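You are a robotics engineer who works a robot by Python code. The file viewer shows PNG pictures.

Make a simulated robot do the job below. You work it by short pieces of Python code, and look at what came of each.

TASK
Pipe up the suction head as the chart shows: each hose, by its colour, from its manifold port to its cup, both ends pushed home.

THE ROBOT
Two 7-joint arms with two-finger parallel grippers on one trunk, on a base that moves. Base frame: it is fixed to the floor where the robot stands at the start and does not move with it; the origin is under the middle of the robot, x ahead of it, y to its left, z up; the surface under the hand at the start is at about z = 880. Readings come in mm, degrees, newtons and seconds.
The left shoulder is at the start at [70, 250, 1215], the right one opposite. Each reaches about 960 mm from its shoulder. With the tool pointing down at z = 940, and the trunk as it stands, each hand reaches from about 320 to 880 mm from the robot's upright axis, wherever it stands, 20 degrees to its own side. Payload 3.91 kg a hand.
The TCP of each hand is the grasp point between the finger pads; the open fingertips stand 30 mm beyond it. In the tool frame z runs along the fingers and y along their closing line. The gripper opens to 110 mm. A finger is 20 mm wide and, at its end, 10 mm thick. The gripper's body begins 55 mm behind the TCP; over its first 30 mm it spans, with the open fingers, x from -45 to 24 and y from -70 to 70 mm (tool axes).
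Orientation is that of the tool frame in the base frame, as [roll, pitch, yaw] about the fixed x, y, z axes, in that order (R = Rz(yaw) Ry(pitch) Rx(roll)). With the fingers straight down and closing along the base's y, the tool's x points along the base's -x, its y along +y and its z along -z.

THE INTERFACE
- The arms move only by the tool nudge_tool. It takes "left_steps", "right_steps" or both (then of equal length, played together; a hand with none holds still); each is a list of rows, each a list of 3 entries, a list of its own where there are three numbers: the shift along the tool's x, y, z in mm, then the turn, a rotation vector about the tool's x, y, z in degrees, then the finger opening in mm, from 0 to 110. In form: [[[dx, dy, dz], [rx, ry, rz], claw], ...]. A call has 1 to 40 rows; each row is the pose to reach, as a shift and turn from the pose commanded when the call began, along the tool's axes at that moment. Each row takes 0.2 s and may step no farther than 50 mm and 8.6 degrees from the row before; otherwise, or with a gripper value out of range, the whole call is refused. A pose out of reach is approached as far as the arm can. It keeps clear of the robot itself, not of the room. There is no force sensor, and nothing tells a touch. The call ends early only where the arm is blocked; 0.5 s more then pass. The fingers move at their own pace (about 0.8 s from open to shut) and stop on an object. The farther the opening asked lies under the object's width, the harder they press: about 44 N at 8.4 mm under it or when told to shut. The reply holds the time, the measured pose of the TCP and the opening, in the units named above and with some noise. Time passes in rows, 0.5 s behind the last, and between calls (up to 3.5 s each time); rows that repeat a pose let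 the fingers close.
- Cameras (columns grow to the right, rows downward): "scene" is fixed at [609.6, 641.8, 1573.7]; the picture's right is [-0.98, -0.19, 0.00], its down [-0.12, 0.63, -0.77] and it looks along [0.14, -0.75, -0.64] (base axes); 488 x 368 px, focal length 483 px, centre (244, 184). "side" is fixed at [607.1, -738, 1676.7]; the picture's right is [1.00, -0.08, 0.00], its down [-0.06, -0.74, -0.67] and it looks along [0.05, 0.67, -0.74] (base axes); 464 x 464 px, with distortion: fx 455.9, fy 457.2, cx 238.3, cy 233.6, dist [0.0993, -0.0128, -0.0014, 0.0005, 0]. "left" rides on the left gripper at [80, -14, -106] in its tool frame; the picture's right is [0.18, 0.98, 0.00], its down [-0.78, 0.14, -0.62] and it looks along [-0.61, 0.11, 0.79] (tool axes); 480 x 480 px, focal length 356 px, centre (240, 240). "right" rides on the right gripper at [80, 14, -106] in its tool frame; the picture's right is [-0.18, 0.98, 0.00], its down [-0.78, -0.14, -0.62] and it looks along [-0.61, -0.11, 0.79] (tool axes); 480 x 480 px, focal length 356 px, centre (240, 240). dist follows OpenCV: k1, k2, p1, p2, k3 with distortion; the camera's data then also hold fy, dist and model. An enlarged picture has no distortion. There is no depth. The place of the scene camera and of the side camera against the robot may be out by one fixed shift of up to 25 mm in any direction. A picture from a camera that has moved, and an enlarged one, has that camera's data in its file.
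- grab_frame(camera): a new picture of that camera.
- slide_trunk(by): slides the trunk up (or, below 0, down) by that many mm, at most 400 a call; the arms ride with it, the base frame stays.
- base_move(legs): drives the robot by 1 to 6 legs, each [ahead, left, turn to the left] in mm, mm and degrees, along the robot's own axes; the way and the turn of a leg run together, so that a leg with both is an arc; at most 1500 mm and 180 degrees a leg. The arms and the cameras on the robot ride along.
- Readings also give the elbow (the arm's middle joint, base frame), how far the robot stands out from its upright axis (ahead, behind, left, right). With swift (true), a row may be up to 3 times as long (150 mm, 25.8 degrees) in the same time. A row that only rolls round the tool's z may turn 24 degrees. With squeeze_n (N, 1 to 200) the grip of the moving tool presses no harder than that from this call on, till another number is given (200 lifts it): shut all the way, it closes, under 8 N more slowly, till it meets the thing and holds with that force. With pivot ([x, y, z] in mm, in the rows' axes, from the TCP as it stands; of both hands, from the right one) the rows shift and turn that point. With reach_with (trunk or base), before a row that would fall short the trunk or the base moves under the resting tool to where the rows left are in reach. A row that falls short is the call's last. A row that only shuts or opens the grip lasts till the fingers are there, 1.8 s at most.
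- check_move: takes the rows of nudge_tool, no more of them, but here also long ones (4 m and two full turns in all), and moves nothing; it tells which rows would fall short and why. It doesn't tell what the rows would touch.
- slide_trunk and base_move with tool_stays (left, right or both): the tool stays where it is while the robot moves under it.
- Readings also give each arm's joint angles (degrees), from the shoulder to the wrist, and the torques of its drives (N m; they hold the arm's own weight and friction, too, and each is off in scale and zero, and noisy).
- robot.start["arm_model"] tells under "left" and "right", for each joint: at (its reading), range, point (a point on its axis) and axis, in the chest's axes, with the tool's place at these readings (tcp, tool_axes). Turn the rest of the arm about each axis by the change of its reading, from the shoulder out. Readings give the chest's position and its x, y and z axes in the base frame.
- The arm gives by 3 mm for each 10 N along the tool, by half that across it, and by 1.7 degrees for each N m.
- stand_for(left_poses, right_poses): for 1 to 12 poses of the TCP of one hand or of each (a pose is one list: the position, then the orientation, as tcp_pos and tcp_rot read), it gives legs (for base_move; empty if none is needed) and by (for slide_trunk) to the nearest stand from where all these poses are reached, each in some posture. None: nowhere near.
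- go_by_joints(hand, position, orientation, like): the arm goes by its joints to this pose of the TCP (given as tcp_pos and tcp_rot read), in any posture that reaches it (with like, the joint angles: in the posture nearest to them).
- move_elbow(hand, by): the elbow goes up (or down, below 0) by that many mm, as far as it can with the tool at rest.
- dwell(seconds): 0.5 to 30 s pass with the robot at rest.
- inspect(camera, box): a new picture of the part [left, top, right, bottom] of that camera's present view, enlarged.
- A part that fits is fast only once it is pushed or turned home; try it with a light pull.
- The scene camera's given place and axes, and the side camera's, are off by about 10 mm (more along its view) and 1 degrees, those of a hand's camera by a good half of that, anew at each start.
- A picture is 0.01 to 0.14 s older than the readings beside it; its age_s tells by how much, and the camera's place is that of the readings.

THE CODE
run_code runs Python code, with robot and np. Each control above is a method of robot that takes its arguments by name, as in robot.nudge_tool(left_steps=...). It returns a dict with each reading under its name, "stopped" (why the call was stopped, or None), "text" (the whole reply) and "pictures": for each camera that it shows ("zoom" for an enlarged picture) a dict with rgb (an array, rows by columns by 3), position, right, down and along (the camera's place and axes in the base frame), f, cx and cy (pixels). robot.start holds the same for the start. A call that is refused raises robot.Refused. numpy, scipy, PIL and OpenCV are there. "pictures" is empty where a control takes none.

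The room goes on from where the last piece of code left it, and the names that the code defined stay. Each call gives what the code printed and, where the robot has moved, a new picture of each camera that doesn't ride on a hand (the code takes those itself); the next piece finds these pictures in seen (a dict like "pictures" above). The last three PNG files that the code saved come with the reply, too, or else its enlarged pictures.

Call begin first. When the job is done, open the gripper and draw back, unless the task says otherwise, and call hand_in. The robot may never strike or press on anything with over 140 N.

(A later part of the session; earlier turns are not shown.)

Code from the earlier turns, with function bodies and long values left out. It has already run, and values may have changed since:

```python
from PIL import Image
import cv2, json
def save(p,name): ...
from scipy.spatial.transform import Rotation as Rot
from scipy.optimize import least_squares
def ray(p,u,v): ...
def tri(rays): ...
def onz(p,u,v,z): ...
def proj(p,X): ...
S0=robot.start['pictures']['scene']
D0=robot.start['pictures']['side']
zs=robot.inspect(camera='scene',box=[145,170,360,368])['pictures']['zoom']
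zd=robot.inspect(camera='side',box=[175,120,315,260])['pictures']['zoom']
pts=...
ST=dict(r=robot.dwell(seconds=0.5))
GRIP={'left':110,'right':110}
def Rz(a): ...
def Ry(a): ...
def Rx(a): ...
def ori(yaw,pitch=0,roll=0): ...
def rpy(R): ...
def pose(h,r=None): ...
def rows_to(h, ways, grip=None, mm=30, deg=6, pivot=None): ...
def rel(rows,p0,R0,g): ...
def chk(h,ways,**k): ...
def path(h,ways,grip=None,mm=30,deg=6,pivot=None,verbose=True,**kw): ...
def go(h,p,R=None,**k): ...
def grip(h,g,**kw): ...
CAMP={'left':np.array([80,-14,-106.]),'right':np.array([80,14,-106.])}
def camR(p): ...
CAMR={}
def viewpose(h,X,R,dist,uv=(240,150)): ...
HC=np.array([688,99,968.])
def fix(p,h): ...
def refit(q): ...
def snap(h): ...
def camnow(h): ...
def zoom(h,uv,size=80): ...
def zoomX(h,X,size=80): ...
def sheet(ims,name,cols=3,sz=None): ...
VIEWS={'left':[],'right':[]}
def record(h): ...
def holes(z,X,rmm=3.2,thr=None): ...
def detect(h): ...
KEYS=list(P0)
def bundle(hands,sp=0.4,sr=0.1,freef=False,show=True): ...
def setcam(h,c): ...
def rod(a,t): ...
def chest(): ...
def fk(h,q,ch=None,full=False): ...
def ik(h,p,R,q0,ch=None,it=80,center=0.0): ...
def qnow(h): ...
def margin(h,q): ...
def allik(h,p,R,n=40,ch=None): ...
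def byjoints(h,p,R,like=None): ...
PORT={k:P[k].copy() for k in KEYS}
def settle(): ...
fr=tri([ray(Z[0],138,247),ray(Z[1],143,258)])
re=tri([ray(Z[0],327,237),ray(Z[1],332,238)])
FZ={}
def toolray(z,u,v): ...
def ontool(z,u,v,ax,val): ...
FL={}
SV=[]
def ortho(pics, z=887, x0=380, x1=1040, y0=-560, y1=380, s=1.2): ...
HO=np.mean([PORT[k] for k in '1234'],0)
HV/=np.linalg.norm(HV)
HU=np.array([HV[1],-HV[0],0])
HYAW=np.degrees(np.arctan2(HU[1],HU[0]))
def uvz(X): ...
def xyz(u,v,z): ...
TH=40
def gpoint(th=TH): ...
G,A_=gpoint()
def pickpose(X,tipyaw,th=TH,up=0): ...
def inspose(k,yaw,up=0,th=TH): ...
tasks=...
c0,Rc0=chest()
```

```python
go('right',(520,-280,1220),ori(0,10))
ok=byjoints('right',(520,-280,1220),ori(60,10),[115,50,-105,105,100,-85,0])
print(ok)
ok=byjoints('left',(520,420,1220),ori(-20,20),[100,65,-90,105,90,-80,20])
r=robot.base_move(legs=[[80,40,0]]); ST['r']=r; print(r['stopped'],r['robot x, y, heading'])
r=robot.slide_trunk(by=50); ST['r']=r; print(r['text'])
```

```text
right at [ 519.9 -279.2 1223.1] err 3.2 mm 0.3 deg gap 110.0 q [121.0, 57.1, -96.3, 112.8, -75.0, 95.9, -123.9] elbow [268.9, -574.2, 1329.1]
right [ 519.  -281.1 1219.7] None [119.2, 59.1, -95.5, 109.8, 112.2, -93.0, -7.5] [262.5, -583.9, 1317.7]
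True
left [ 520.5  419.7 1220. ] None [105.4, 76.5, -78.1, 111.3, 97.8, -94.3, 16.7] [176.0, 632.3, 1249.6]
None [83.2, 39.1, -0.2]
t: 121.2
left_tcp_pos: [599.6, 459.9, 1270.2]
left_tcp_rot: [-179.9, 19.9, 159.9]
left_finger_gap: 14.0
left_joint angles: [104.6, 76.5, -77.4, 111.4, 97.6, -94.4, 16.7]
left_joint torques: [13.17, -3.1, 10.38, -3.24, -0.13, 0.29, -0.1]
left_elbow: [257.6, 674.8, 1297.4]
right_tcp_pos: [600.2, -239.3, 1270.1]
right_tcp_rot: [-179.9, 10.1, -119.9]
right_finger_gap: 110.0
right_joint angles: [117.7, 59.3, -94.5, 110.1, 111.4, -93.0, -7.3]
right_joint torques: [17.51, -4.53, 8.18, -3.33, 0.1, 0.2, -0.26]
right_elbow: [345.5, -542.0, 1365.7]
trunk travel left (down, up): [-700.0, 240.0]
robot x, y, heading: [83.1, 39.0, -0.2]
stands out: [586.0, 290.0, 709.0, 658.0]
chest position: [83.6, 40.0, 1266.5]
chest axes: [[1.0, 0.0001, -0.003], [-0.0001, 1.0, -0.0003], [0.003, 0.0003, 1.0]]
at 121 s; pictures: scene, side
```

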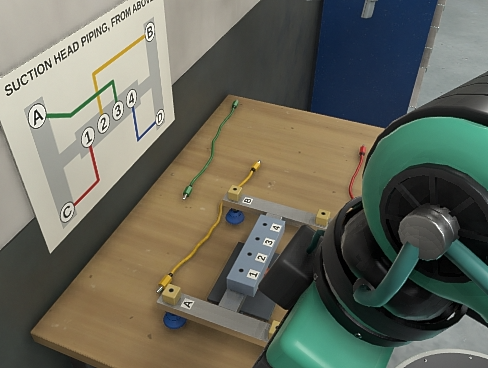

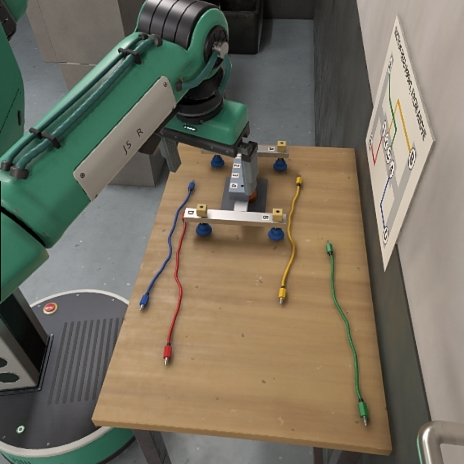

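```python
def boxpts(x,y,z,st=8):
    g=[np.linspace(a,b,max(2,int(np.ceil((b-a)/st))+1)) for a,b in (x,y,z)]
    P_=np.stack(np.meshgrid(*g,indexing='ij'),-1).reshape(-1,3)
    m=np.zeros(len(P_),bool)
    for i,(a,b) in enumerate((x,y,z)): m|=np.isclose(P_[:,i],a)|np.isclose(P_[:,i],b)
    return P_[m]
def handparts(h,gap):
    g=gap/2; d={}
    d['tip']=np.vstack([boxpts((-10,10),(g,g+10),(12,30),5),boxpts((-10,10),(-g-10,-g),(12,30),5)])
    d['finger']=np.vstack([boxpts((-11,11),(g,g+17),(-55,12),6),boxpts((-11,11),(-g-17,-g),(-55,12),6)])
    d['body']=np.vstack([boxpts((-24,24),(-70,70),(-125,-55),12),boxpts((-45,-24),(-30,30),(-125,-68),12)])
    cam=boxpts((-17,17),(-17,17),(-32,3),9)@CAMR[h].T+CAMP[h]
    d['cam']=np.vstack([cam,boxpts((35,95),(-10,20) if h=='right' else (-20,10),(-150,-125),12)])
    return d
ENV={'table':((-235,292),(-640,235),(700,880.5)),'wall':((300,400),(-1500,1500),(0,2500)),'manifold':((-32,16),(-80,80),(935,968.3)),'spine':((-15,15),(-125,125),(925,945)),
'barAC':((-122,102),(112,139),(928,945)),'barBD':((-122,102),(-139,-112),(928,945)),'plate':((-55,55),(-70,70),(880,892))}
for k in 'ABCD':
    u,v,_=uvz(PORT[k]); ENV['blk'+k]=((u-11,u+11),(v-11,v+11),(940,962.3)); ENV['cup'+k]=((u-20,u+20),(v-20,v+20),(890,930))
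def plugged(k):
    u,v,z=uvz(PORT[k]); ENV['plug'+k]=((u-7.5,u+7.5),(v-7.5,v+7.5),(z,z+30))
def sdf(Q,b):
    lo=np.array([x[0] for x in b]);hi=np.array([x[1] for x in b]); d=np.maximum(lo-Q,Q-hi)
    return np.linalg.norm(np.maximum(d,0),axis=1)+np.minimum(d.max(1),0)
def balls(h,p,R,elbow):
    w=p-R[:,2]*190; B=[(w,68),(p-R[:,2]*140,42)]
    if elbow is not None: B+=[(w+(np.array(elbow)-w)*s,r) for s,r in [(0.2,58),(0.4,58),(0.6,60),(0.8,62),(1,75)]]
    return B
def clear(h,p,R,gap=None,elbow=None,n=4):
    gap=GRIP[h] if gap is None else gap; out=[]
    for nm,Q in handparts(h,max(gap,13)).items():
        Q=uvz(Q@R.T+p)
        for k,b in ENV.items(): out.append((round(float(sdf(Q,b).min()),1),nm,k))
    B=balls(h,p,R,elbow); Q=uvz(np.array([b[0] for b in B])); rr=np.array([b[1] for b in B])
    for k,b in ENV.items(): out.append((round(float((sdf(Q,b)-rr).min()),1),'arm',k))
    return sorted(out)[:n]
def armgap(pl,Rl,pr,Rr,el=None,er=None,gl=None,gr=None):
    from scipy.spatial.distance import cdist
    S=[]
    for h,p,R,e,g in (('left',pl,Rl,el,gl),('right',pr,Rr,er,gr)):
        Q=np.vstack(list(handparts(h,max(13,GRIP[h] if g is None else g)).values()))@R.T+p; B=balls(h,p,R,ST['r'][h+'_elbow'] if e is None else e)
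        S.append((np.vstack([Q,[b[0] for b in B]]),np.r_[np.zeros(len(Q)),[b[1] for b in B]]))
    return round(float((cdist(S[0][0],S[1][0])-S[0][1][:,None]-S[1][1][None]).min()),1)
def sweep(h,ways,gap=None,pivot=None):
    rows,_=rows_to(h,ways,mm=20,deg=8,pivot=pivot); q=qnow(h); worst=[];ag=1e9; o='left' if h=='right' else 'right'; po,Ro=pose(o)
    for i,(p,R) in enumerate(rows):
        q2=ik(h,p,R,q); q=q if q2 is None else q2; e=fk(h,q,full=True)[2][3]
        worst.append(clear(h,p,R,gap,e,1)[0]+(i,))
        ag=min(ag,armgap(p,R,po,Ro,el=e,gl=gap) if h=='left' else armgap(po,Ro,p,R,er=e,gr=gap))
    return min(worst),ag
def safe(h,ways,minc=10,mina=20,pivot=None,**k):
    c=chk(h,ways); w,ag=sweep(h,ways,k.get('grip'),pivot)
    if not c.startswith('every') or w[0]<minc or ag<mina: print('NOT RUN',c[:260],w,'arms',ag); return False
    print('clear',w,'arms',ag); return path(h,ways,pivot=pivot,**k)
def measure(h,keys=KEYS,zfix=True):
    f=camnow(h); out={}
    for k in keys:
        uv=proj(f,PORT[k])
        if 10<uv[0]<470 and 10<uv[1]<300:
            z=zoom(h,uv); o=holes(z,PORT[k])
            if o and o[0][0]<60: out[k]=(z,o[0][1]); print(h,k,onz(z,*o[0][1],PORT[k][2])-PORT[k])
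    return out
R=ori(-20,10); safe('left',[(viewpose('left',HC,R,300),R)],grip=110); settle(); M1=measure('left')
R=ori(-60,30); safe('left',[(viewpose('left',HC,R,300),R)]); settle(); M2=measure('left')
for k in M1:
    if k in M2: X,e=tri([ray(M1[k][0],*M1[k][1]),ray(M2[k][0],*M2[k][1])]); print(k,X-PORT[k],e)
LPARK=((560,400,1100),ori(-30,40)); safe('left',[LPARK])
sheet([snap('left')],'a.png')
```

```text
clear (130.1, 'tip', 'manifold', 18) arms 243.9
left at [ 622.3  113.1 1128.1] err 3.5 mm 0.4 deg gap 109.9 q [95.7, 31.8, -88.8, 111.3, 87.1, -87.2, 60.0] elbow [498.6, 482.6, 1302.1]
left 1 [1.58 1.75 0.  ]
left 2 [1.51 1.68 0.  ]
left 3 [1.49 1.61 0.  ]
left 4 [1.45 1.54 0.  ]
left B [1.57 1.33 0.  ]
left C [1.41 2.04 0.  ]
clear (99.4, 'tip', 'manifold', 5) arms 264.9
left at [ 617.2  197.7 1091.5] err 2.8 mm 0.4 deg gap 109.9 q [84.3, 55.3, -84.4, 120.6, 84.8, -62.4, 5.9] elbow [395.3, 606.0, 1241.0]
left 1 [-1.21  0.87  0.  ]
left 2 [-1.18  0.76  0.  ]
left 3 [-1.18  0.62  0.  ]
left 4 [-1.16  0.43  0.  ]
left A [-1.67  0.92  0.  ]
left B [-1.28  0.21  0.  ]
left D [-1.47 -0.1   0.  ]
1 [-0.6   1.39  1.12] [1.2002736353119776, 1.2002736353118981]
2 [-0.73  1.6   1.32] [1.1848372126894289, 1.1848372126894786]
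3 [-0.84  1.86  1.52] [1.199542940022103, 1.1995429400219833]
4 [-0.94  2.17  1.72] [1.194743074804221, 1.1947430748040981]
B [-1.83  3.    2.13] [1.2292206714278435, 1.2292206714278273]
clear (102.6, 'tip', 'blkC', 1) arms 391.9
left at [ 562.2  399.7 1100.3] err 2.2 mm 0.4 deg gap 109.9 q [81.4, 91.4, -84.4, 132.6, 78.5, -48.2, 14.8] elbow [159.4, 690.3, 1261.2]
at 131 s; pictures: scene, side, a.png
```

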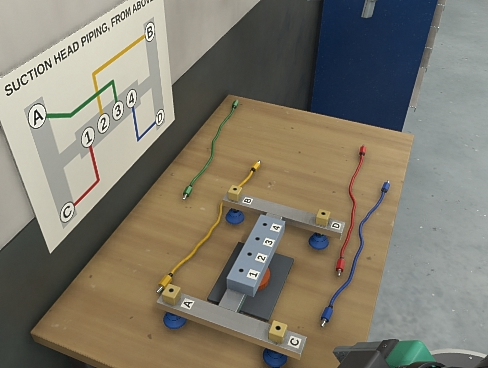

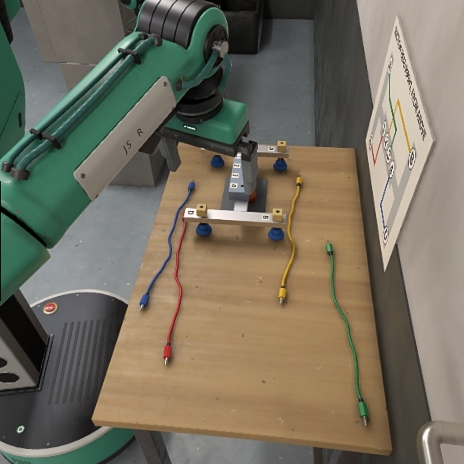

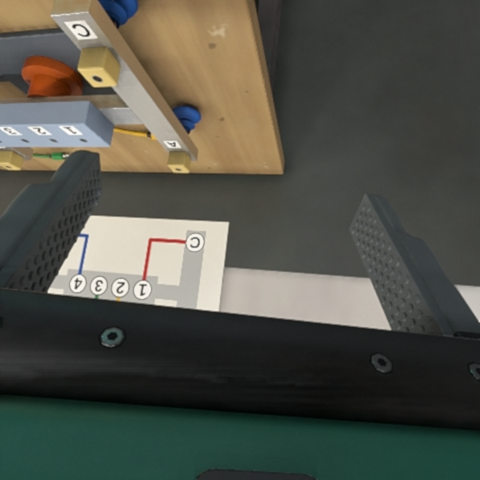

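```python
def drawplug(z,C,a,side=None,col=(0,255,255),im=None):
    im=np.asarray(z['rgb']).astype(np.uint8).copy() if im is None else im
    a=np.array(a,float)/np.linalg.norm(a); s=np.cross([0,0,1.],a) if side is None else np.array(side,float); s=s-a*(s@a); s/=np.linalg.norm(s); t=np.cross(a,s)
    def L(P_,Q_): cv2.line(im,tuple(np.round((proj(z,P_)-.5)*16).astype(int)),tuple(np.round((proj(z,Q_)-.5)*16).astype(int)),col,1,cv2.LINE_AA,4)
    H=[7.5*(np.cos(x)*t+np.sin(x)*s) for x in np.radians(np.arange(0,361,60))]
    for i in range(6): L(C+11*a+H[i],C+11*a+H[i+1]); L(C-11*a+H[i],C-11*a+H[i+1]); L(C+11*a+H[i],C-11*a+H[i])
    Cc=[3*(np.cos(x)*t+np.sin(x)*s) for x in np.radians(np.arange(0,361,30))]
    for i in range(12): L(C+24.5*a+Cc[i],C+24.5*a+Cc[i+1])
    L(C+11*a,C+24.5*a)
    return im
def hd(y): return np.array([np.cos(np.radians(y)),np.sin(np.radians(y)),0])
X=np.array([733,-200,888.]); ty=-103
p,R=pickpose(X,ty,up=70)
safe('right',[((660,-220,1120),ori(70,-15)),(p,R)],grip=40); settle()
z=zoomX('right',X,110); f=snap('right'); sheet([drawplug(z,X,hd(ty)),f],'a.png')
```

```text
clear (69.4, 'body', 'blkB', 17) arms 380.5
right at [ 737.1 -182.2  981.3] err 0.2 mm 0.3 deg gap 39.9 q [93.4, 18.0, -118.2, 73.1, 85.4, -101.9, -23.4] elbow [538.0, -317.3, 1281.0]
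at 135 s; pictures: scene, side, a.png
```

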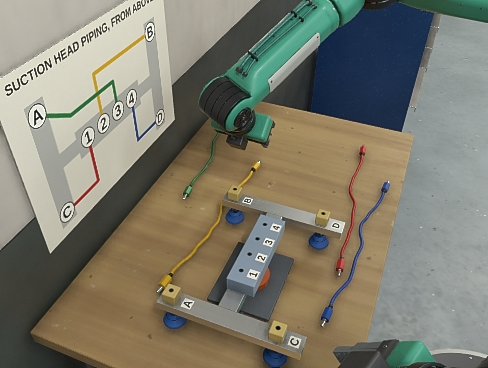

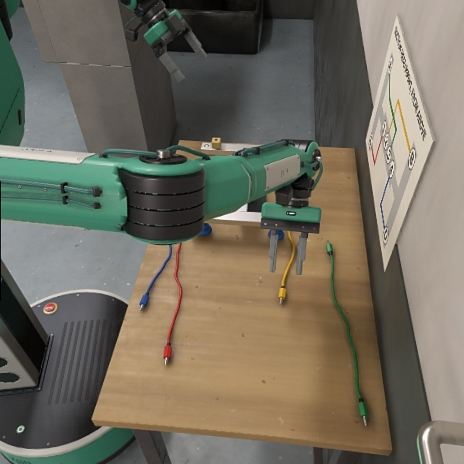

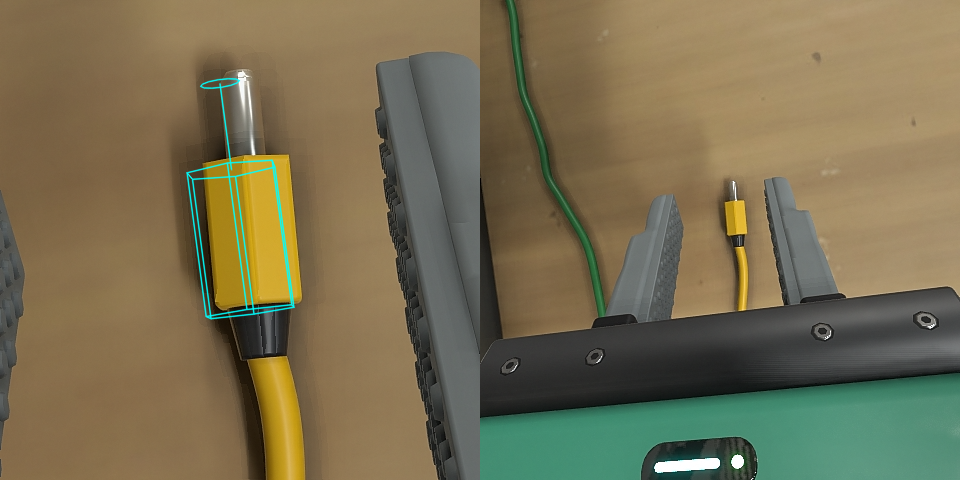

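```python
def tableplug(z,tipuv,bootuv,zz=888):
    t=onz(z,*tipuv,zz); b=onz(z,*bootuv,zz); a=(t-b); L=np.linalg.norm(a); a/=L
    C=b+a*L*19/43.5; y=np.degrees(np.arctan2(a[1],a[0])); print('plug',C,'yaw %.1f len %.1f'%(y,L)); return C,y
X,ty=tableplug(z,(238,73),(264,358))
p,R=pickpose(X,ty,up=12)
print(clear('right',*pickpose(X,ty),n=6))
safe('right',[(p,R)],grip=30,minc=5); settle(); print(pose('right')[0]-p)
z=zoomX('right',X,140); sheet([drawplug(z,X,hd(ty)),robot.inspect(camera='side',box=[240,240,320,320])['pictures']['zoom']],'a.png')
```

```text
plug [ 730.92 -200.49  888.  ] yaw -105.4 len 44.0
[(1.5, 'tip', 'table'), (14.6, 'finger', 'table'), (24.3, 'body', 'blkB'), (29.6, 'arm', 'blkB'), (33.9, 'body', 'barBD'), (38.2, 'body', 'cupB')]
clear (13.5, 'tip', 'table', 2) arms 380.4
right at [ 735.7 -181.3  923.2] err 1.4 mm 0.4 deg gap 29.5 q [88.3, 15.9, -120.0, 68.3, 84.9, -98.2, -21.1] elbow [538.4, -302.0, 1246.5]
[-0.03  1.21 -0.41]
at 136 s; pictures: scene, side, a.png
```

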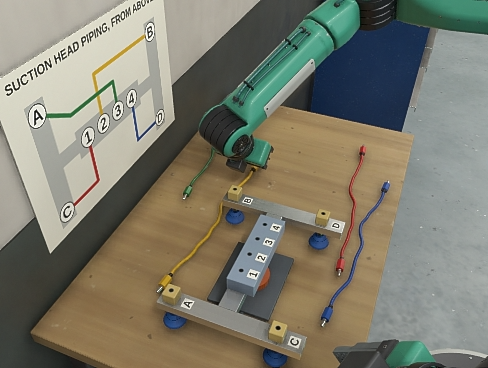

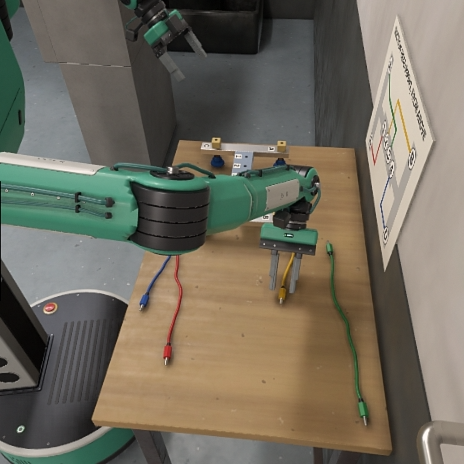

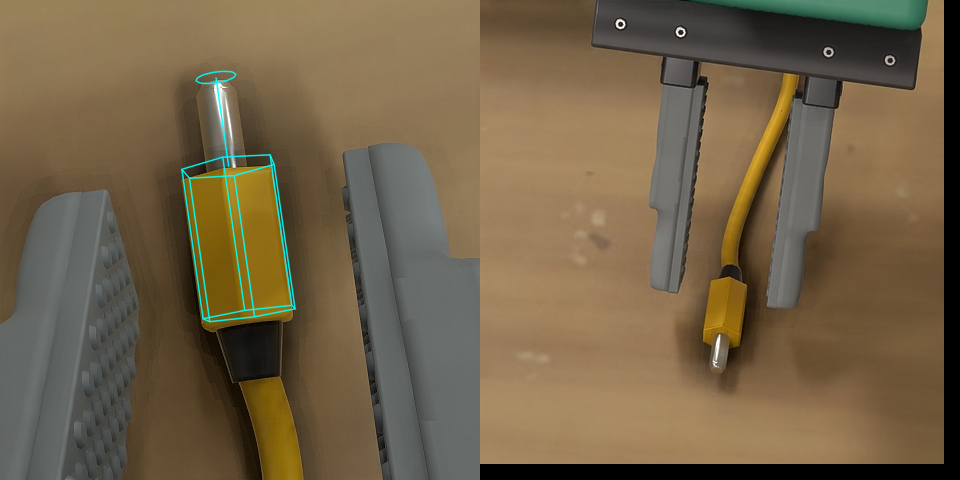

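```python
def shift(h,d,rot=None,grip=None,n=None,pivot=None,**kw):
    # relative move: d in base axes, rot = base rotation vector (deg) about tool-frame pivot
    p0,R0=pose(h); g=GRIP[h] if grip is None else grip; GRIP[h]=g
    d=np.array(d,float); rv=np.zeros(3) if rot is None else np.array(rot,float); pv=np.zeros(3) if pivot is None else np.array(pivot,float)
    n=n or int(max(1,np.ceil(np.linalg.norm(d)/15),np.ceil(np.linalg.norm(rv)/4))); rows=[]
    for i in range(1,n+1):
        s=i/n; R=Rot.from_rotvec(rv*s,degrees=True).as_matrix()@R0; rows.append((p0+R0@pv+d*s-R@pv,R))
    r=robot.nudge_tool(**{h+'_steps':rel(rows+[rows[-1]],p0,R0,g)},**kw); ST['r']=r; p,R=pose(h)
    print(h,'at',p,'miss',p-rows[-1][0],'rot miss',np.degrees(Rot.from_matrix(R@rows[-1][1].T).as_rotvec()),'gap',r[h+'_finger_gap'],r['stopped'] or '')
X,ty=tableplug(z,(217,82),(257,379))
p,R=pickpose(X,ty); t,Rn=pose('right')
shift('right',p-t,np.degrees(Rot.from_matrix(R@Rn.T).as_rotvec()),n=3)
z1=zoomX('right',X,120); s1=robot.inspect(camera='side',box=[240,250,320,330])['pictures']['zoom']
grip('right',0); settle()
z2=zoomX('right',X,120); s2=robot.inspect(camera='side',box=[240,250,320,330])['pictures']['zoom']
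sheet([drawplug(z1,X,hd(ty)),s1,drawplug(z2,X,hd(ty)),s2],'a.png',2); print(pose('right')[0],ST['r']['right_finger_gap'])
```

```text
plug [ 731.38 -199.34  888.  ] yaw -105.9 len 44.5
right at [ 736.1 -183.2  912.6] miss [-0.35 -1.6   1.19] rot miss [0.21 0.02 0.16] gap 29.5 
right gap 12.4 None
[ 737.  -181.6  912. ] 12.3
at 138 s; pictures: scene, side, a.png
```

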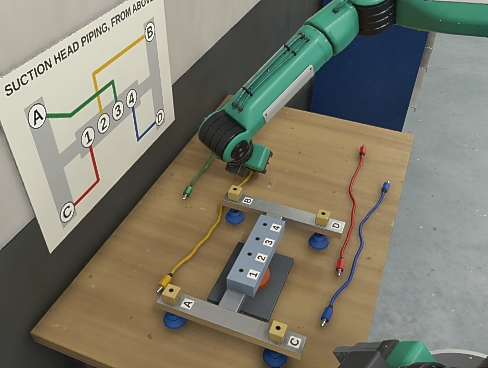

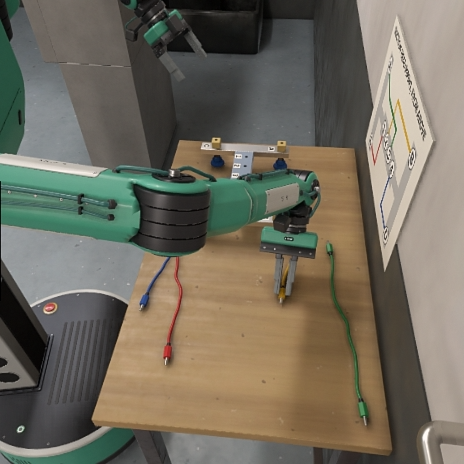

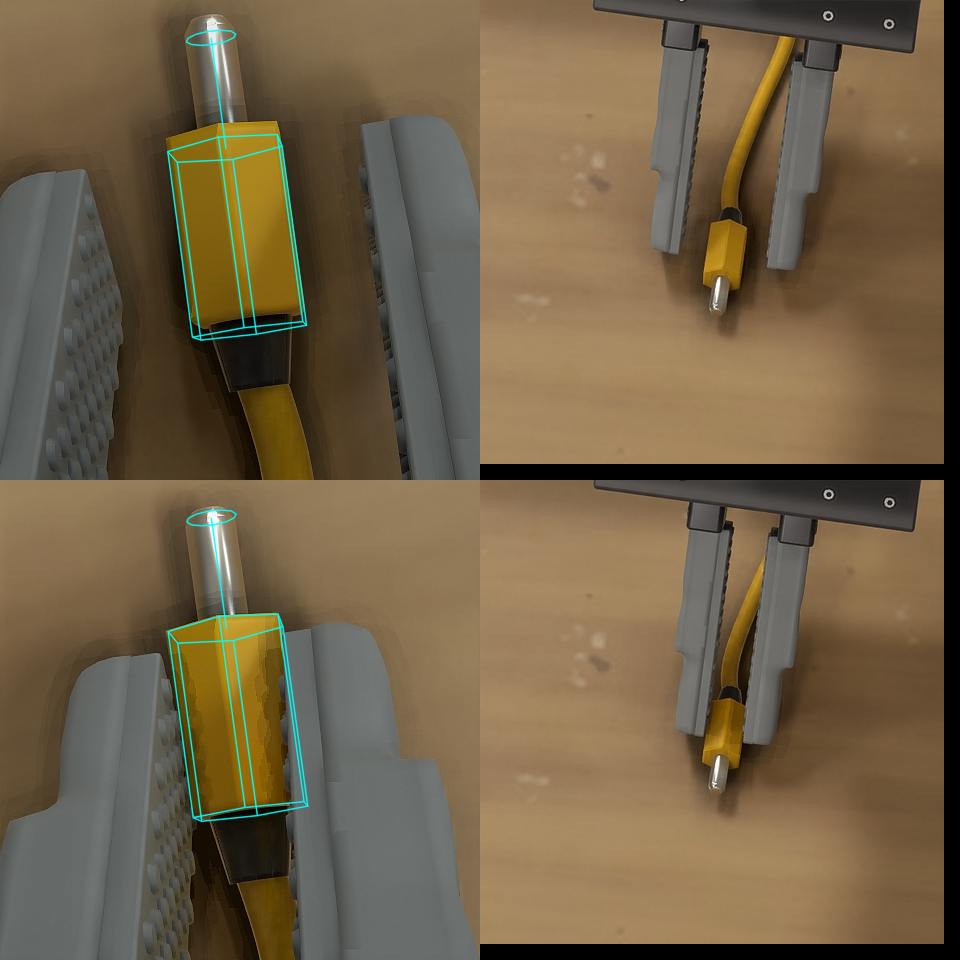

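```python
HELD={'right':z2}
t,R=pose('right')
safe('right',[(t+[0,0,25],R),((765,-230,980),R),((765,-280,1080),ori(70,-15))],minc=0,mm=15,deg=4); settle()
def fz(cam,box): return robot.inspect(camera=cam,box=[int(b) for b in box])['pictures']['zoom']
sheet([snap('right'),fz('side',[200,110,400,310]),fz('scene',[120,60,340,280])],'a.png')
```

```text
clear (14.5, 'tip', 'table', 0) arms 382.9
right at [ 764.8 -281.4 1079.5] err 1.5 mm 0.2 deg gap 12.3 q [101.4, 37.5, -109.3, 77.1, 93.3, -92.9, -32.4] elbow [472.5, -438.8, 1323.9]
at 143 s; pictures: scene, side, a.png
```

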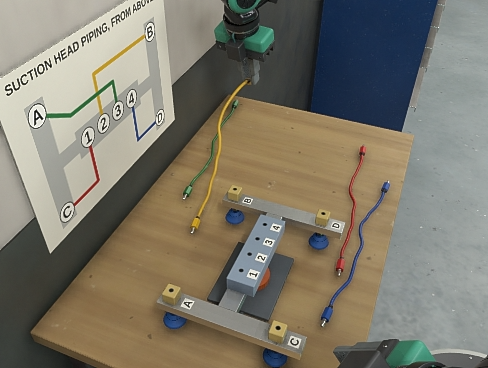

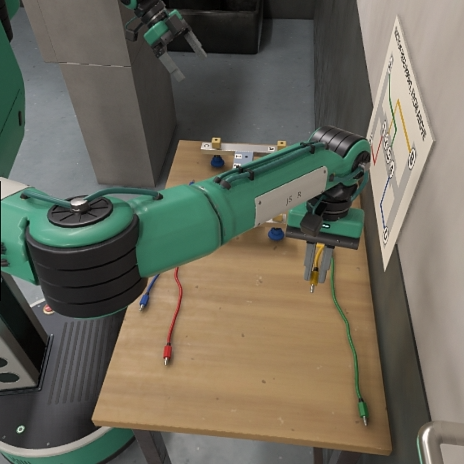

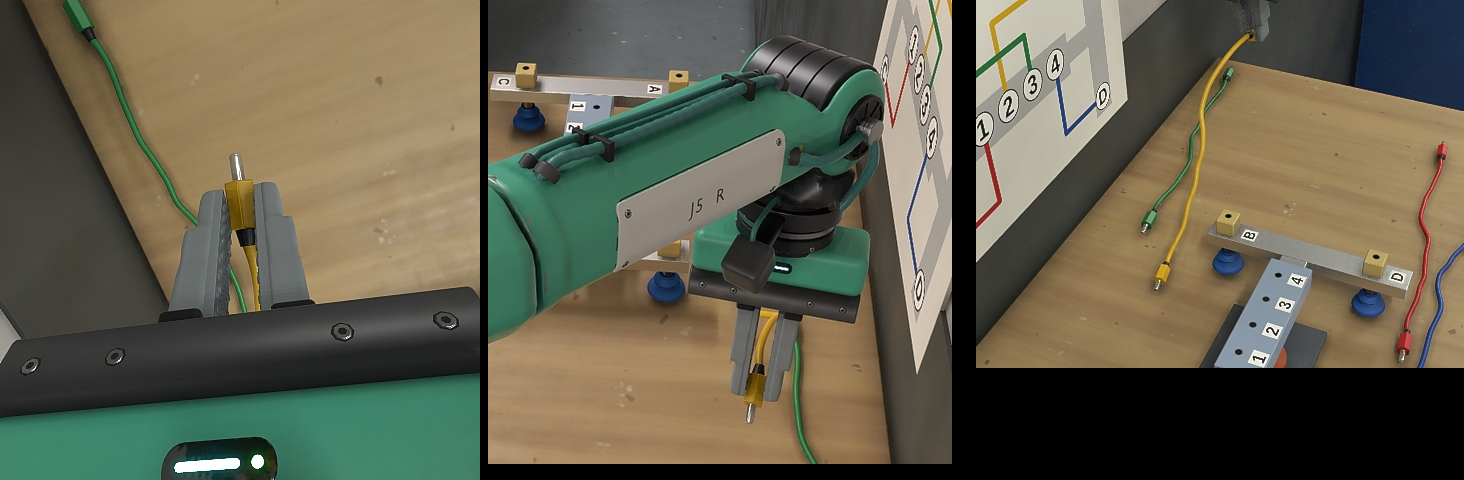

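```python
safe('right',[((755,-340,1130),ori(75,-15)),((740,-340,1220),ori(75,-10))],mm=15,deg=4); settle()
sheet([fz('side',[200,110,400,310]),fz('scene',[120,20,340,260])],'a.png')
```

```text
clear (69.8, 'body', 'wall', 0) arms 582.1
right at [ 738.8 -340.  1220.5] err 1.3 mm 0.2 deg gap 12.3 q [112.6, 46.3, -104.6, 79.5, 97.7, -101.9, -44.4] elbow [420.7, -484.9, 1374.5]
at 147 s; pictures: scene, side, a.png
```

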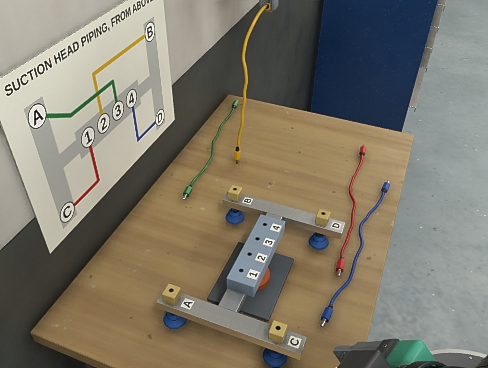

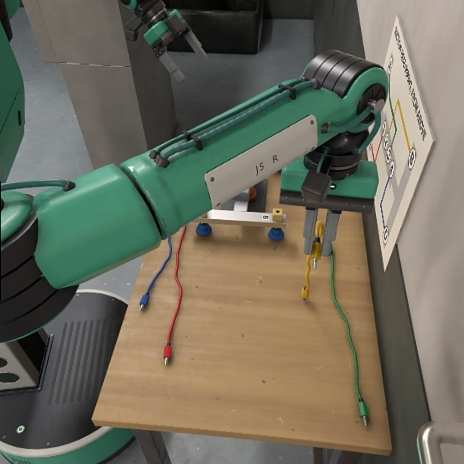

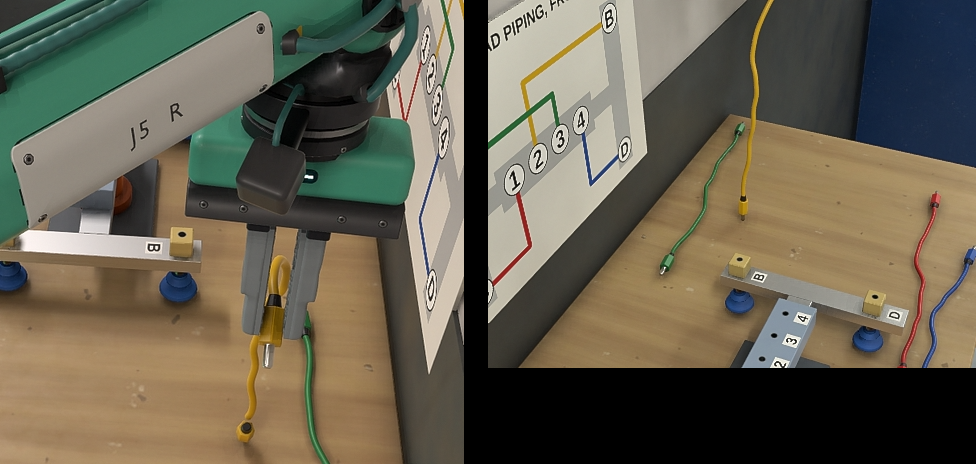

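```python
FOBS={'scene':[],'side':[]}
def toray(z,u,v): return np.array([(u-z['cx'])/z['f'],(v-z['cy'])/z['f']])
for k,v in pts.items():
    for cam,z,uv in (('scene',zs,v[0]),('side',zd,v[1])):
        if uv:
            o=[x for x in holes(z,onz(z,*uv,965),thr=80)]; uv2=o[0][1] if o and o[0][0]<4 else np.array(uv,float)
            FOBS[cam].append((PORT[k],z,uv2,0.7))
            print(cam,k,uv,uv2)
redC=(fr[0]+re[0])/2
FOBS['scene']+=[(redC,S0,np.array([362.5,151]),3),(X,S0,np.array([255,166.]),3)]
FOBS['side']+=[(redC,robot.inspect(camera='side',box=[127,312,207,392])['pictures']['zoom'],None,1)]
t,R=pose('right'); tipw=t+R@(G+24.5*A_)
zt=fz('side',[275,215,355,295]); zr=FOBS['side'][-1][1]; zt2=fz('scene',[320,110,400,190])
sheet([zr,zt,zt2],'a.png'); print(tipw)
```

```text
scene 1 (223, 186) [223. 186.]
side 1 (236, 121) [236. 121.]
scene 2 (238, 156) [238. 156.]
side 2 (232, 152) [232. 152.]
scene 3 (253, 128) [253. 128.]
side 3 (228, 183) [228. 183.]
scene 4 (267, 101) [267. 101.]
side 4 (223, 217) [223. 217.]
scene A (93, 224) [ 93. 224.]
side A (353, 77) [353.  77.]
scene B (211, 37) [211.  37.]
side B (340, 300) [340.94 301.99]
scene C (291, 293) [291. 293.]
scene D (376, 81) [376.  81.]
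side D (88, 288) [ 88. 288.]
[ 732.29 -364.79 1178.6 ]
at 150 s; pictures: a.png
```

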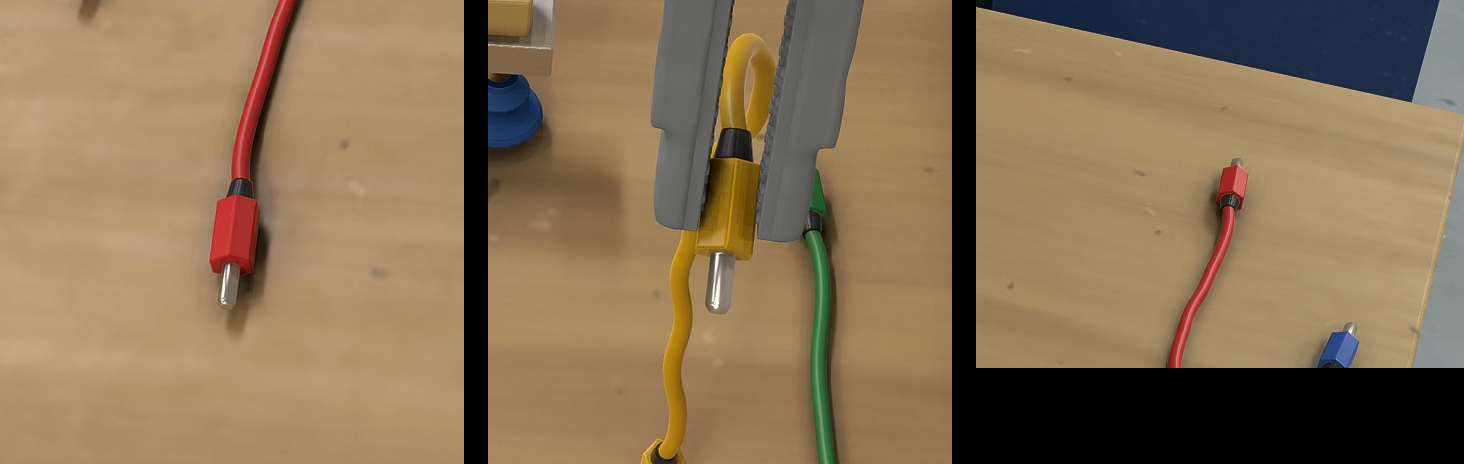

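```python
FOBS['side'][-1]=(redC,zr,np.array([234,235.]),1.5)
FOBS['side'].append((tipw,zt,np.array([717-488,305.]),4))
FOBS['scene']=[o for o in FOBS['scene'] if o[1] is not S0]+[(redC,zt2,np.array([1233-976,186.]),1.5),(X,S0,np.array([255,166.]),1)]
FC={}
def fitfixed(cam):
    base=robot.start['pictures'][cam]; p0=np.array(base['position'],float); R0_=Rot.from_matrix(camR(base)).as_matrix()
    def res(x):
        R=R0_@Rot.from_rotvec(x[3:],degrees=True).as_matrix(); o=[]
        for Xw,z,uv,s in FOBS[cam]:
            q=R.T@(Xw-p0-x[:3]); o+=list((np.array([z['cx'],z['cy']])+z['f']*q[:2]/q[2]-uv)/s)
        return np.r_[o,x[:3]/25,x[3:]/1.5]
    s=least_squares(res,np.zeros(6),loss='soft_l1'); FC[cam]=(p0+s.x[:3],R0_@Rot.from_rotvec(s.x[3:],degrees=True).as_matrix()); print(cam,s.x,res(s.x)[:-6].round(1))
fitfixed('scene');fitfixed('side')
def ffix(z,cam):
    z=dict(z); z['position']=FC[cam][0]; z['right'],z['down'],z['along']=FC[cam][1].T; z['cam']=cam; return z
def fcam(cam): return ffix(robot.start['pictures'][cam],cam)
def fzX(cam,Xw,size=80):
    b=fcam(cam); uv=proj(b,Xw)
    if cam=='side':
        xy=(uv-[b['cx'],b['cy']])/b['f']; r2=xy@xy; uv=np.array([b['cx'],b['cy']])+b['f']*xy*(1+0.0993*r2-0.0128*r2*r2)
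    H,W=b['rgb'].shape[:2]; w=size; h_=int(round(size*H/W))
    l=int(np.clip(uv[0]-w/2,0,W-w)); t=int(np.clip(uv[1]-h_/2,0,H-h_))
    return ffix(robot.inspect(camera=cam,box=[l,t,l+w,t+h_])['pictures']['zoom'],cam)
safe('right',[((680,-300,1290),ori(70,5)),((620,-170,1290),ori(65,30))],mm=15,deg=4); ST['r']=robot.dwell(seconds=3)
```

```text
scene [-13.33  -8.41  -8.57  -0.77  -0.13  -0.48] [-0.4  0.9  0.5  0.3  0.1 -0.3 -0.3  0.1 -0.   0.1  0.6 -1.7  0.1 -0.  -0.7 -1.1 -0.1  0.4  0.5  1.3]
side [-6.69 -6.49 -8.47  0.56 -0.07  0.97] [ 0.2  0.3 -0.2 -0.2 -0.8  1.2 -0.3  0.5  1.1 -1.1  0.7  0.8 -2.  -1.5  0.6 -0.3 -0.  -0.2]
clear (101.6, 'body', 'wall', 0) arms 506.2
right at [ 621.3 -170.1 1289.8] err 1.3 mm 0.5 deg gap 12.3 q [115.1, 58.2, -91.1, 111.0, 114.8, -74.0, -9.9] elbow [356.0, -540.9, 1359.9]
at 157 s; pictures: scene, side
```

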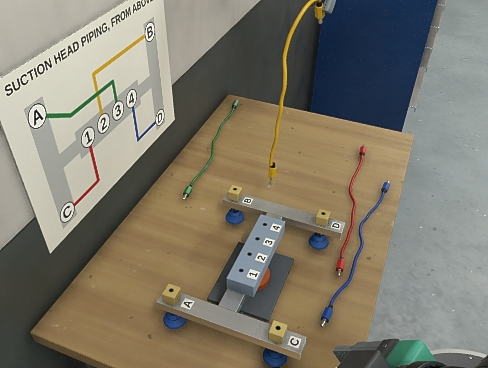

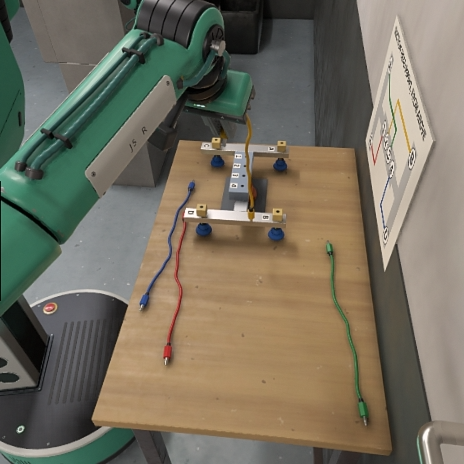

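```python
Xh,e=tri([ray(fcam('scene'),273,172),ray(fcam('side'),251,213)]); print(Xh,e)
ims=[]
for i in range(3):
    ims+=[fzX('scene',Xh),fzX('side',Xh)]; ST['r']=robot.dwell(seconds=0.7)
sheet(ims[0::2]+ims[1::2],'a.png',3)
```

```text
[677.85 -63.95 992.47] [1.8781188188165814, 1.87811881881647]
at 164 s; pictures: scene, side, a.png
```

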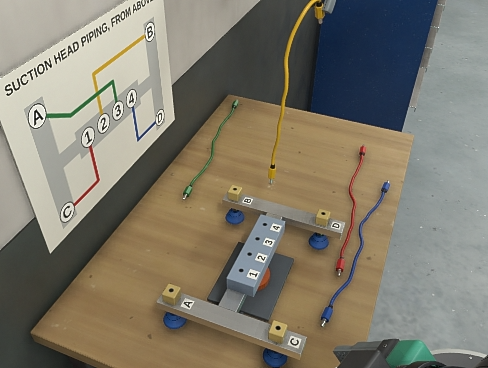

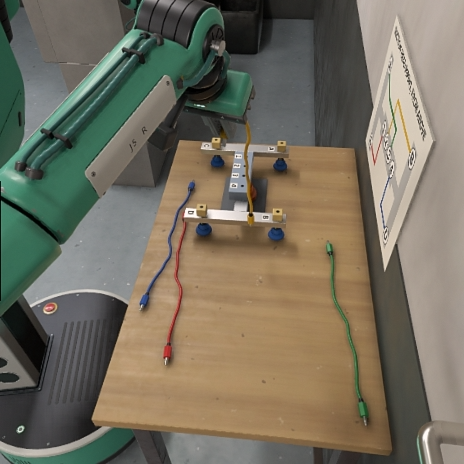

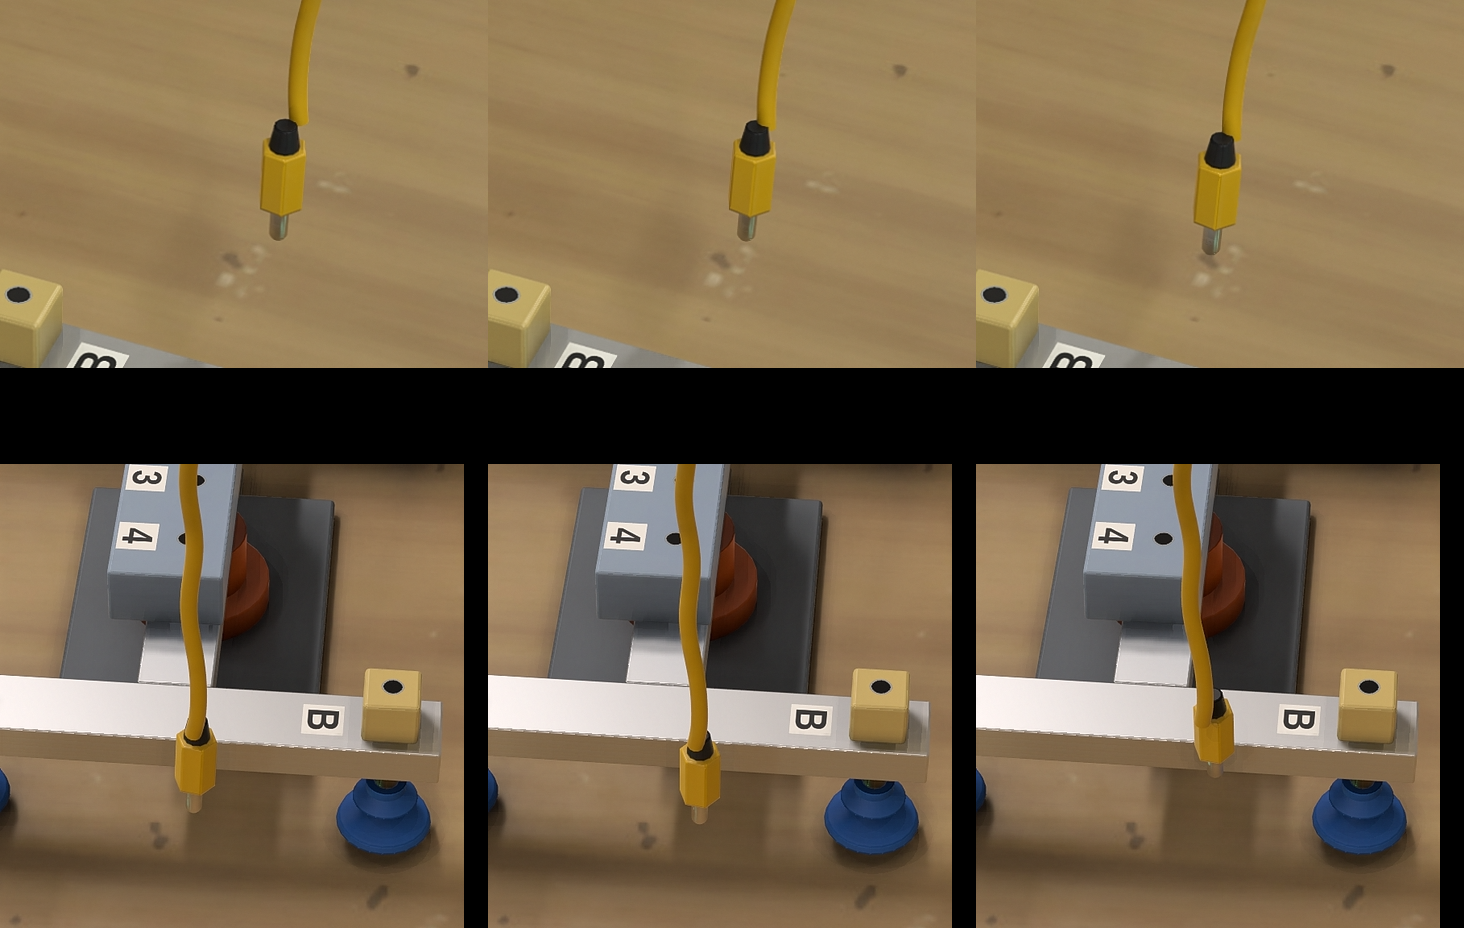

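```python
ST['r']=robot.dwell(seconds=30)
ims=[]
for i in range(3):
    ims+=[fzX('scene',Xh),fzX('side',Xh)]; ST['r']=robot.dwell(seconds=0.7)
sheet(ims[0::2]+ims[1::2],'a.png',3)
```

```text
at 199 s; pictures: scene, side, a.png
```

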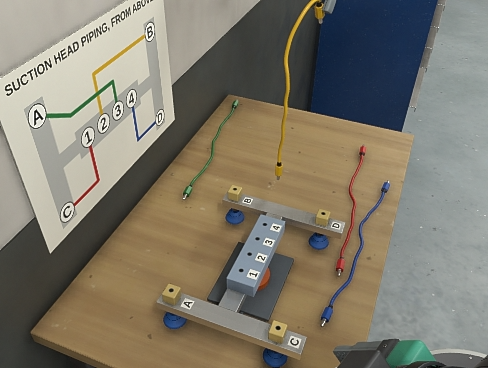

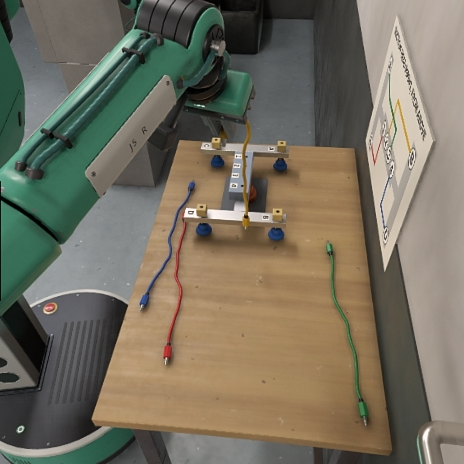

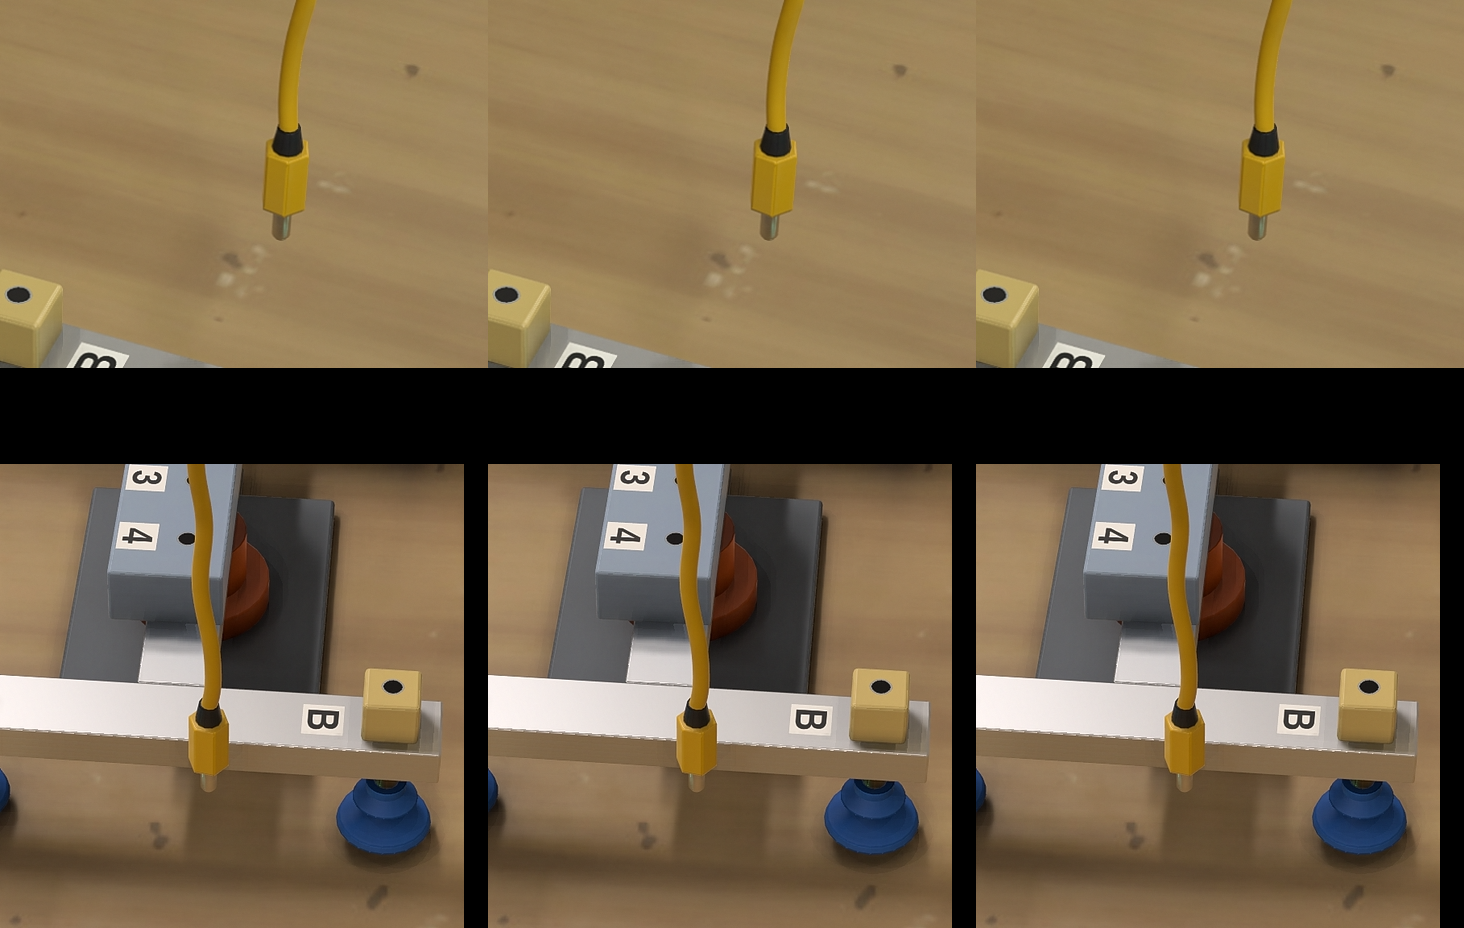

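```python
def smooth(h,p,R=None,T=4.0,pivot=None):
    p0,R0=pose(h); R=R0 if R is None else R; n=min(40,int(T/0.2)); rv=Rot.from_matrix(R0.T@R).as_rotvec(); rows=[]
    pv=np.zeros(3) if pivot is None else np.array(pivot); qa=p0+R0@pv; qb=np.array(p)+R@pv
    for i in range(1,n+1):
        s=i/n; s=s**3*(10-15*s+6*s*s); Ri=R0@Rot.from_rotvec(rv*s).as_matrix(); rows.append((qa+(qb-qa)*s-Ri@pv,Ri))
    st=rel(rows,p0,R0,GRIP[h]); c=robot.check_move(**{h+'_steps':st})['text']
    if not c.startswith('every'): print('NOT RUN',c); return False
    r=robot.nudge_tool(**{h+'_steps':st}); ST['r']=r; print(h,pose(h)[0],r['stopped'],r[h+'_joint angles']); return True
Xh=tri([ray(ims[4],284,180),ray(ims[5],209,284)])[0]; print(Xh)
t,R=pose('right'); d=np.array([-30,30,45.]); smooth('right',t+d); Xh=Xh+d
RL=ori(-55,50); pg=Xh-RL@G
safe('left',[(pg+[-60,200,60],RL),(pg-RL[:,2]*35-hd(-55)*25,RL)],grip=50)
ST['r']=robot.dwell(seconds=25)
V3=[zoomX('left',Xh,130),fzX('scene',Xh),fzX('side',Xh)]
sheet(V3,'a.png',3)
```

```text
[667.48 -80.98 984.05]
right [ 589.4 -139.7 1335.4] None [119.3, 55.4, -88.3, 113.0, 117.6, -76.4, -3.1]
clear (76.2, 'tip', 'manifold', 20) arms 208.5
left at [ 593.4    9.5 1068.3] err 2.2 mm 0.3 deg gap 50.4 q [74.4, 34.2, -85.5, 124.3, 44.4, -54.0, 44.2] elbow [480.4, 500.9, 1171.8]
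at 233 s; pictures: scene, side, a.png
```

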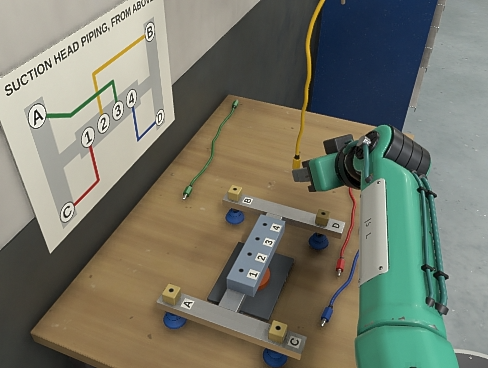

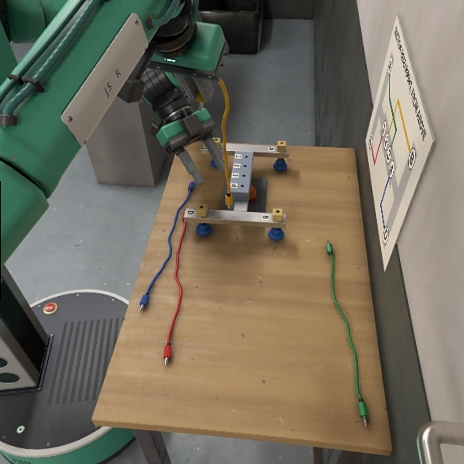

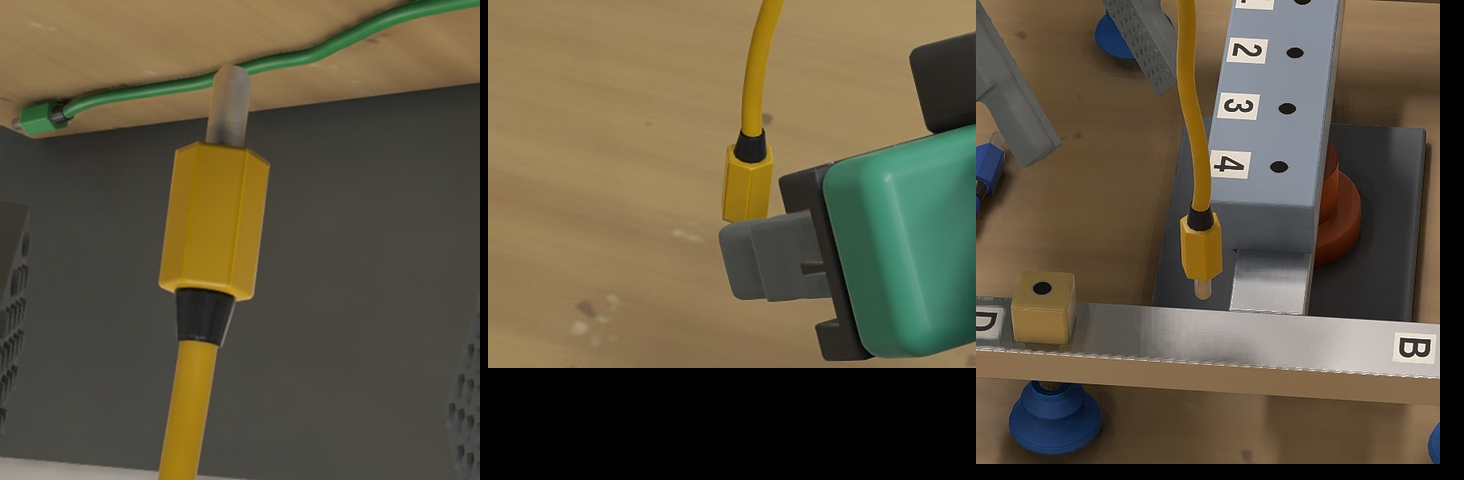

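```python
OFF={'tip':24.6,'front':11,'rear':-11,'boot':-19.3}
def fitplug(obs,C0,a0=(0,0,-1),sig=None,show=True):
    # obs: list of (picture,{name:uv}); first picture has no offset, others may slide
    a0=np.array(a0,float)/np.linalg.norm(a0); e1=np.cross(a0,[0.3,0.9,0.31]); e1/=np.linalg.norm(e1); e2=np.cross(a0,e1); n=len(obs)
    sig=sig or [0.05]+[1.5]*(n-1)
    def un(x): a=a0+x[3]*e1+x[4]*e2; return x[:3],a/np.linalg.norm(a)
    def res(x):
        C,a=un(x); o=[]
        for j,(z,d) in enumerate(obs):
            s=x[5+3*j:8+3*j]
            for k,uv in d.items(): o+=list((proj(z,C+s+OFF[k]*a)-np.array(uv))/2)
            o+=list(s/sig[j])
        return np.r_[o,x[3:5]/1.0]
    s=least_squares(res,np.r_[C0,0,0,np.zeros(3*n)]); C,a=un(s.x); sd=np.sqrt(np.diag(np.linalg.inv(s.jac.T@s.jac)))
    if show: print('C',C,'a',a.round(3).tolist(),'tilt %.1f'%np.degrees(np.arccos(-a[2])),'sd',sd[:3],np.degrees(sd[3:5]),'slides',s.x[5:],'maxres %.1f'%abs(s.fun).max())
    return C,a,s.x[5:].reshape(n,3)
C,a,sl=fitplug([(V3[0],dict(tip=(232,69),front=(222,154),rear=(207,289),boot=(199,343))),(V3[1],dict(boot=(264,134),rear=(261,156),front=(257,214))),(V3[2],dict(boot=(225,212),tip=(228,294)))],Xh)
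ims=[drawplug(V3[0],C,a,hd(y+90)) for y in (-35,-25,-15)]+[V3[0]]+[drawplug(V3[j],C+sl[j],a,hd(-25+90)) for j in (1,2)]
sheet(ims,'a.png',3)
```

```text
C [ 634.84  -54.45 1026.63] a [-0.021, 0.019, -1.0] tilt 1.6 sd [0.71 0.93 0.32] [0.94 0.8 ] slides [ 0.    0.    0.   -1.35 -0.29  0.16  0.13 -0.43 -0.72] maxres 1.8
at 233 s; pictures: a.png
```

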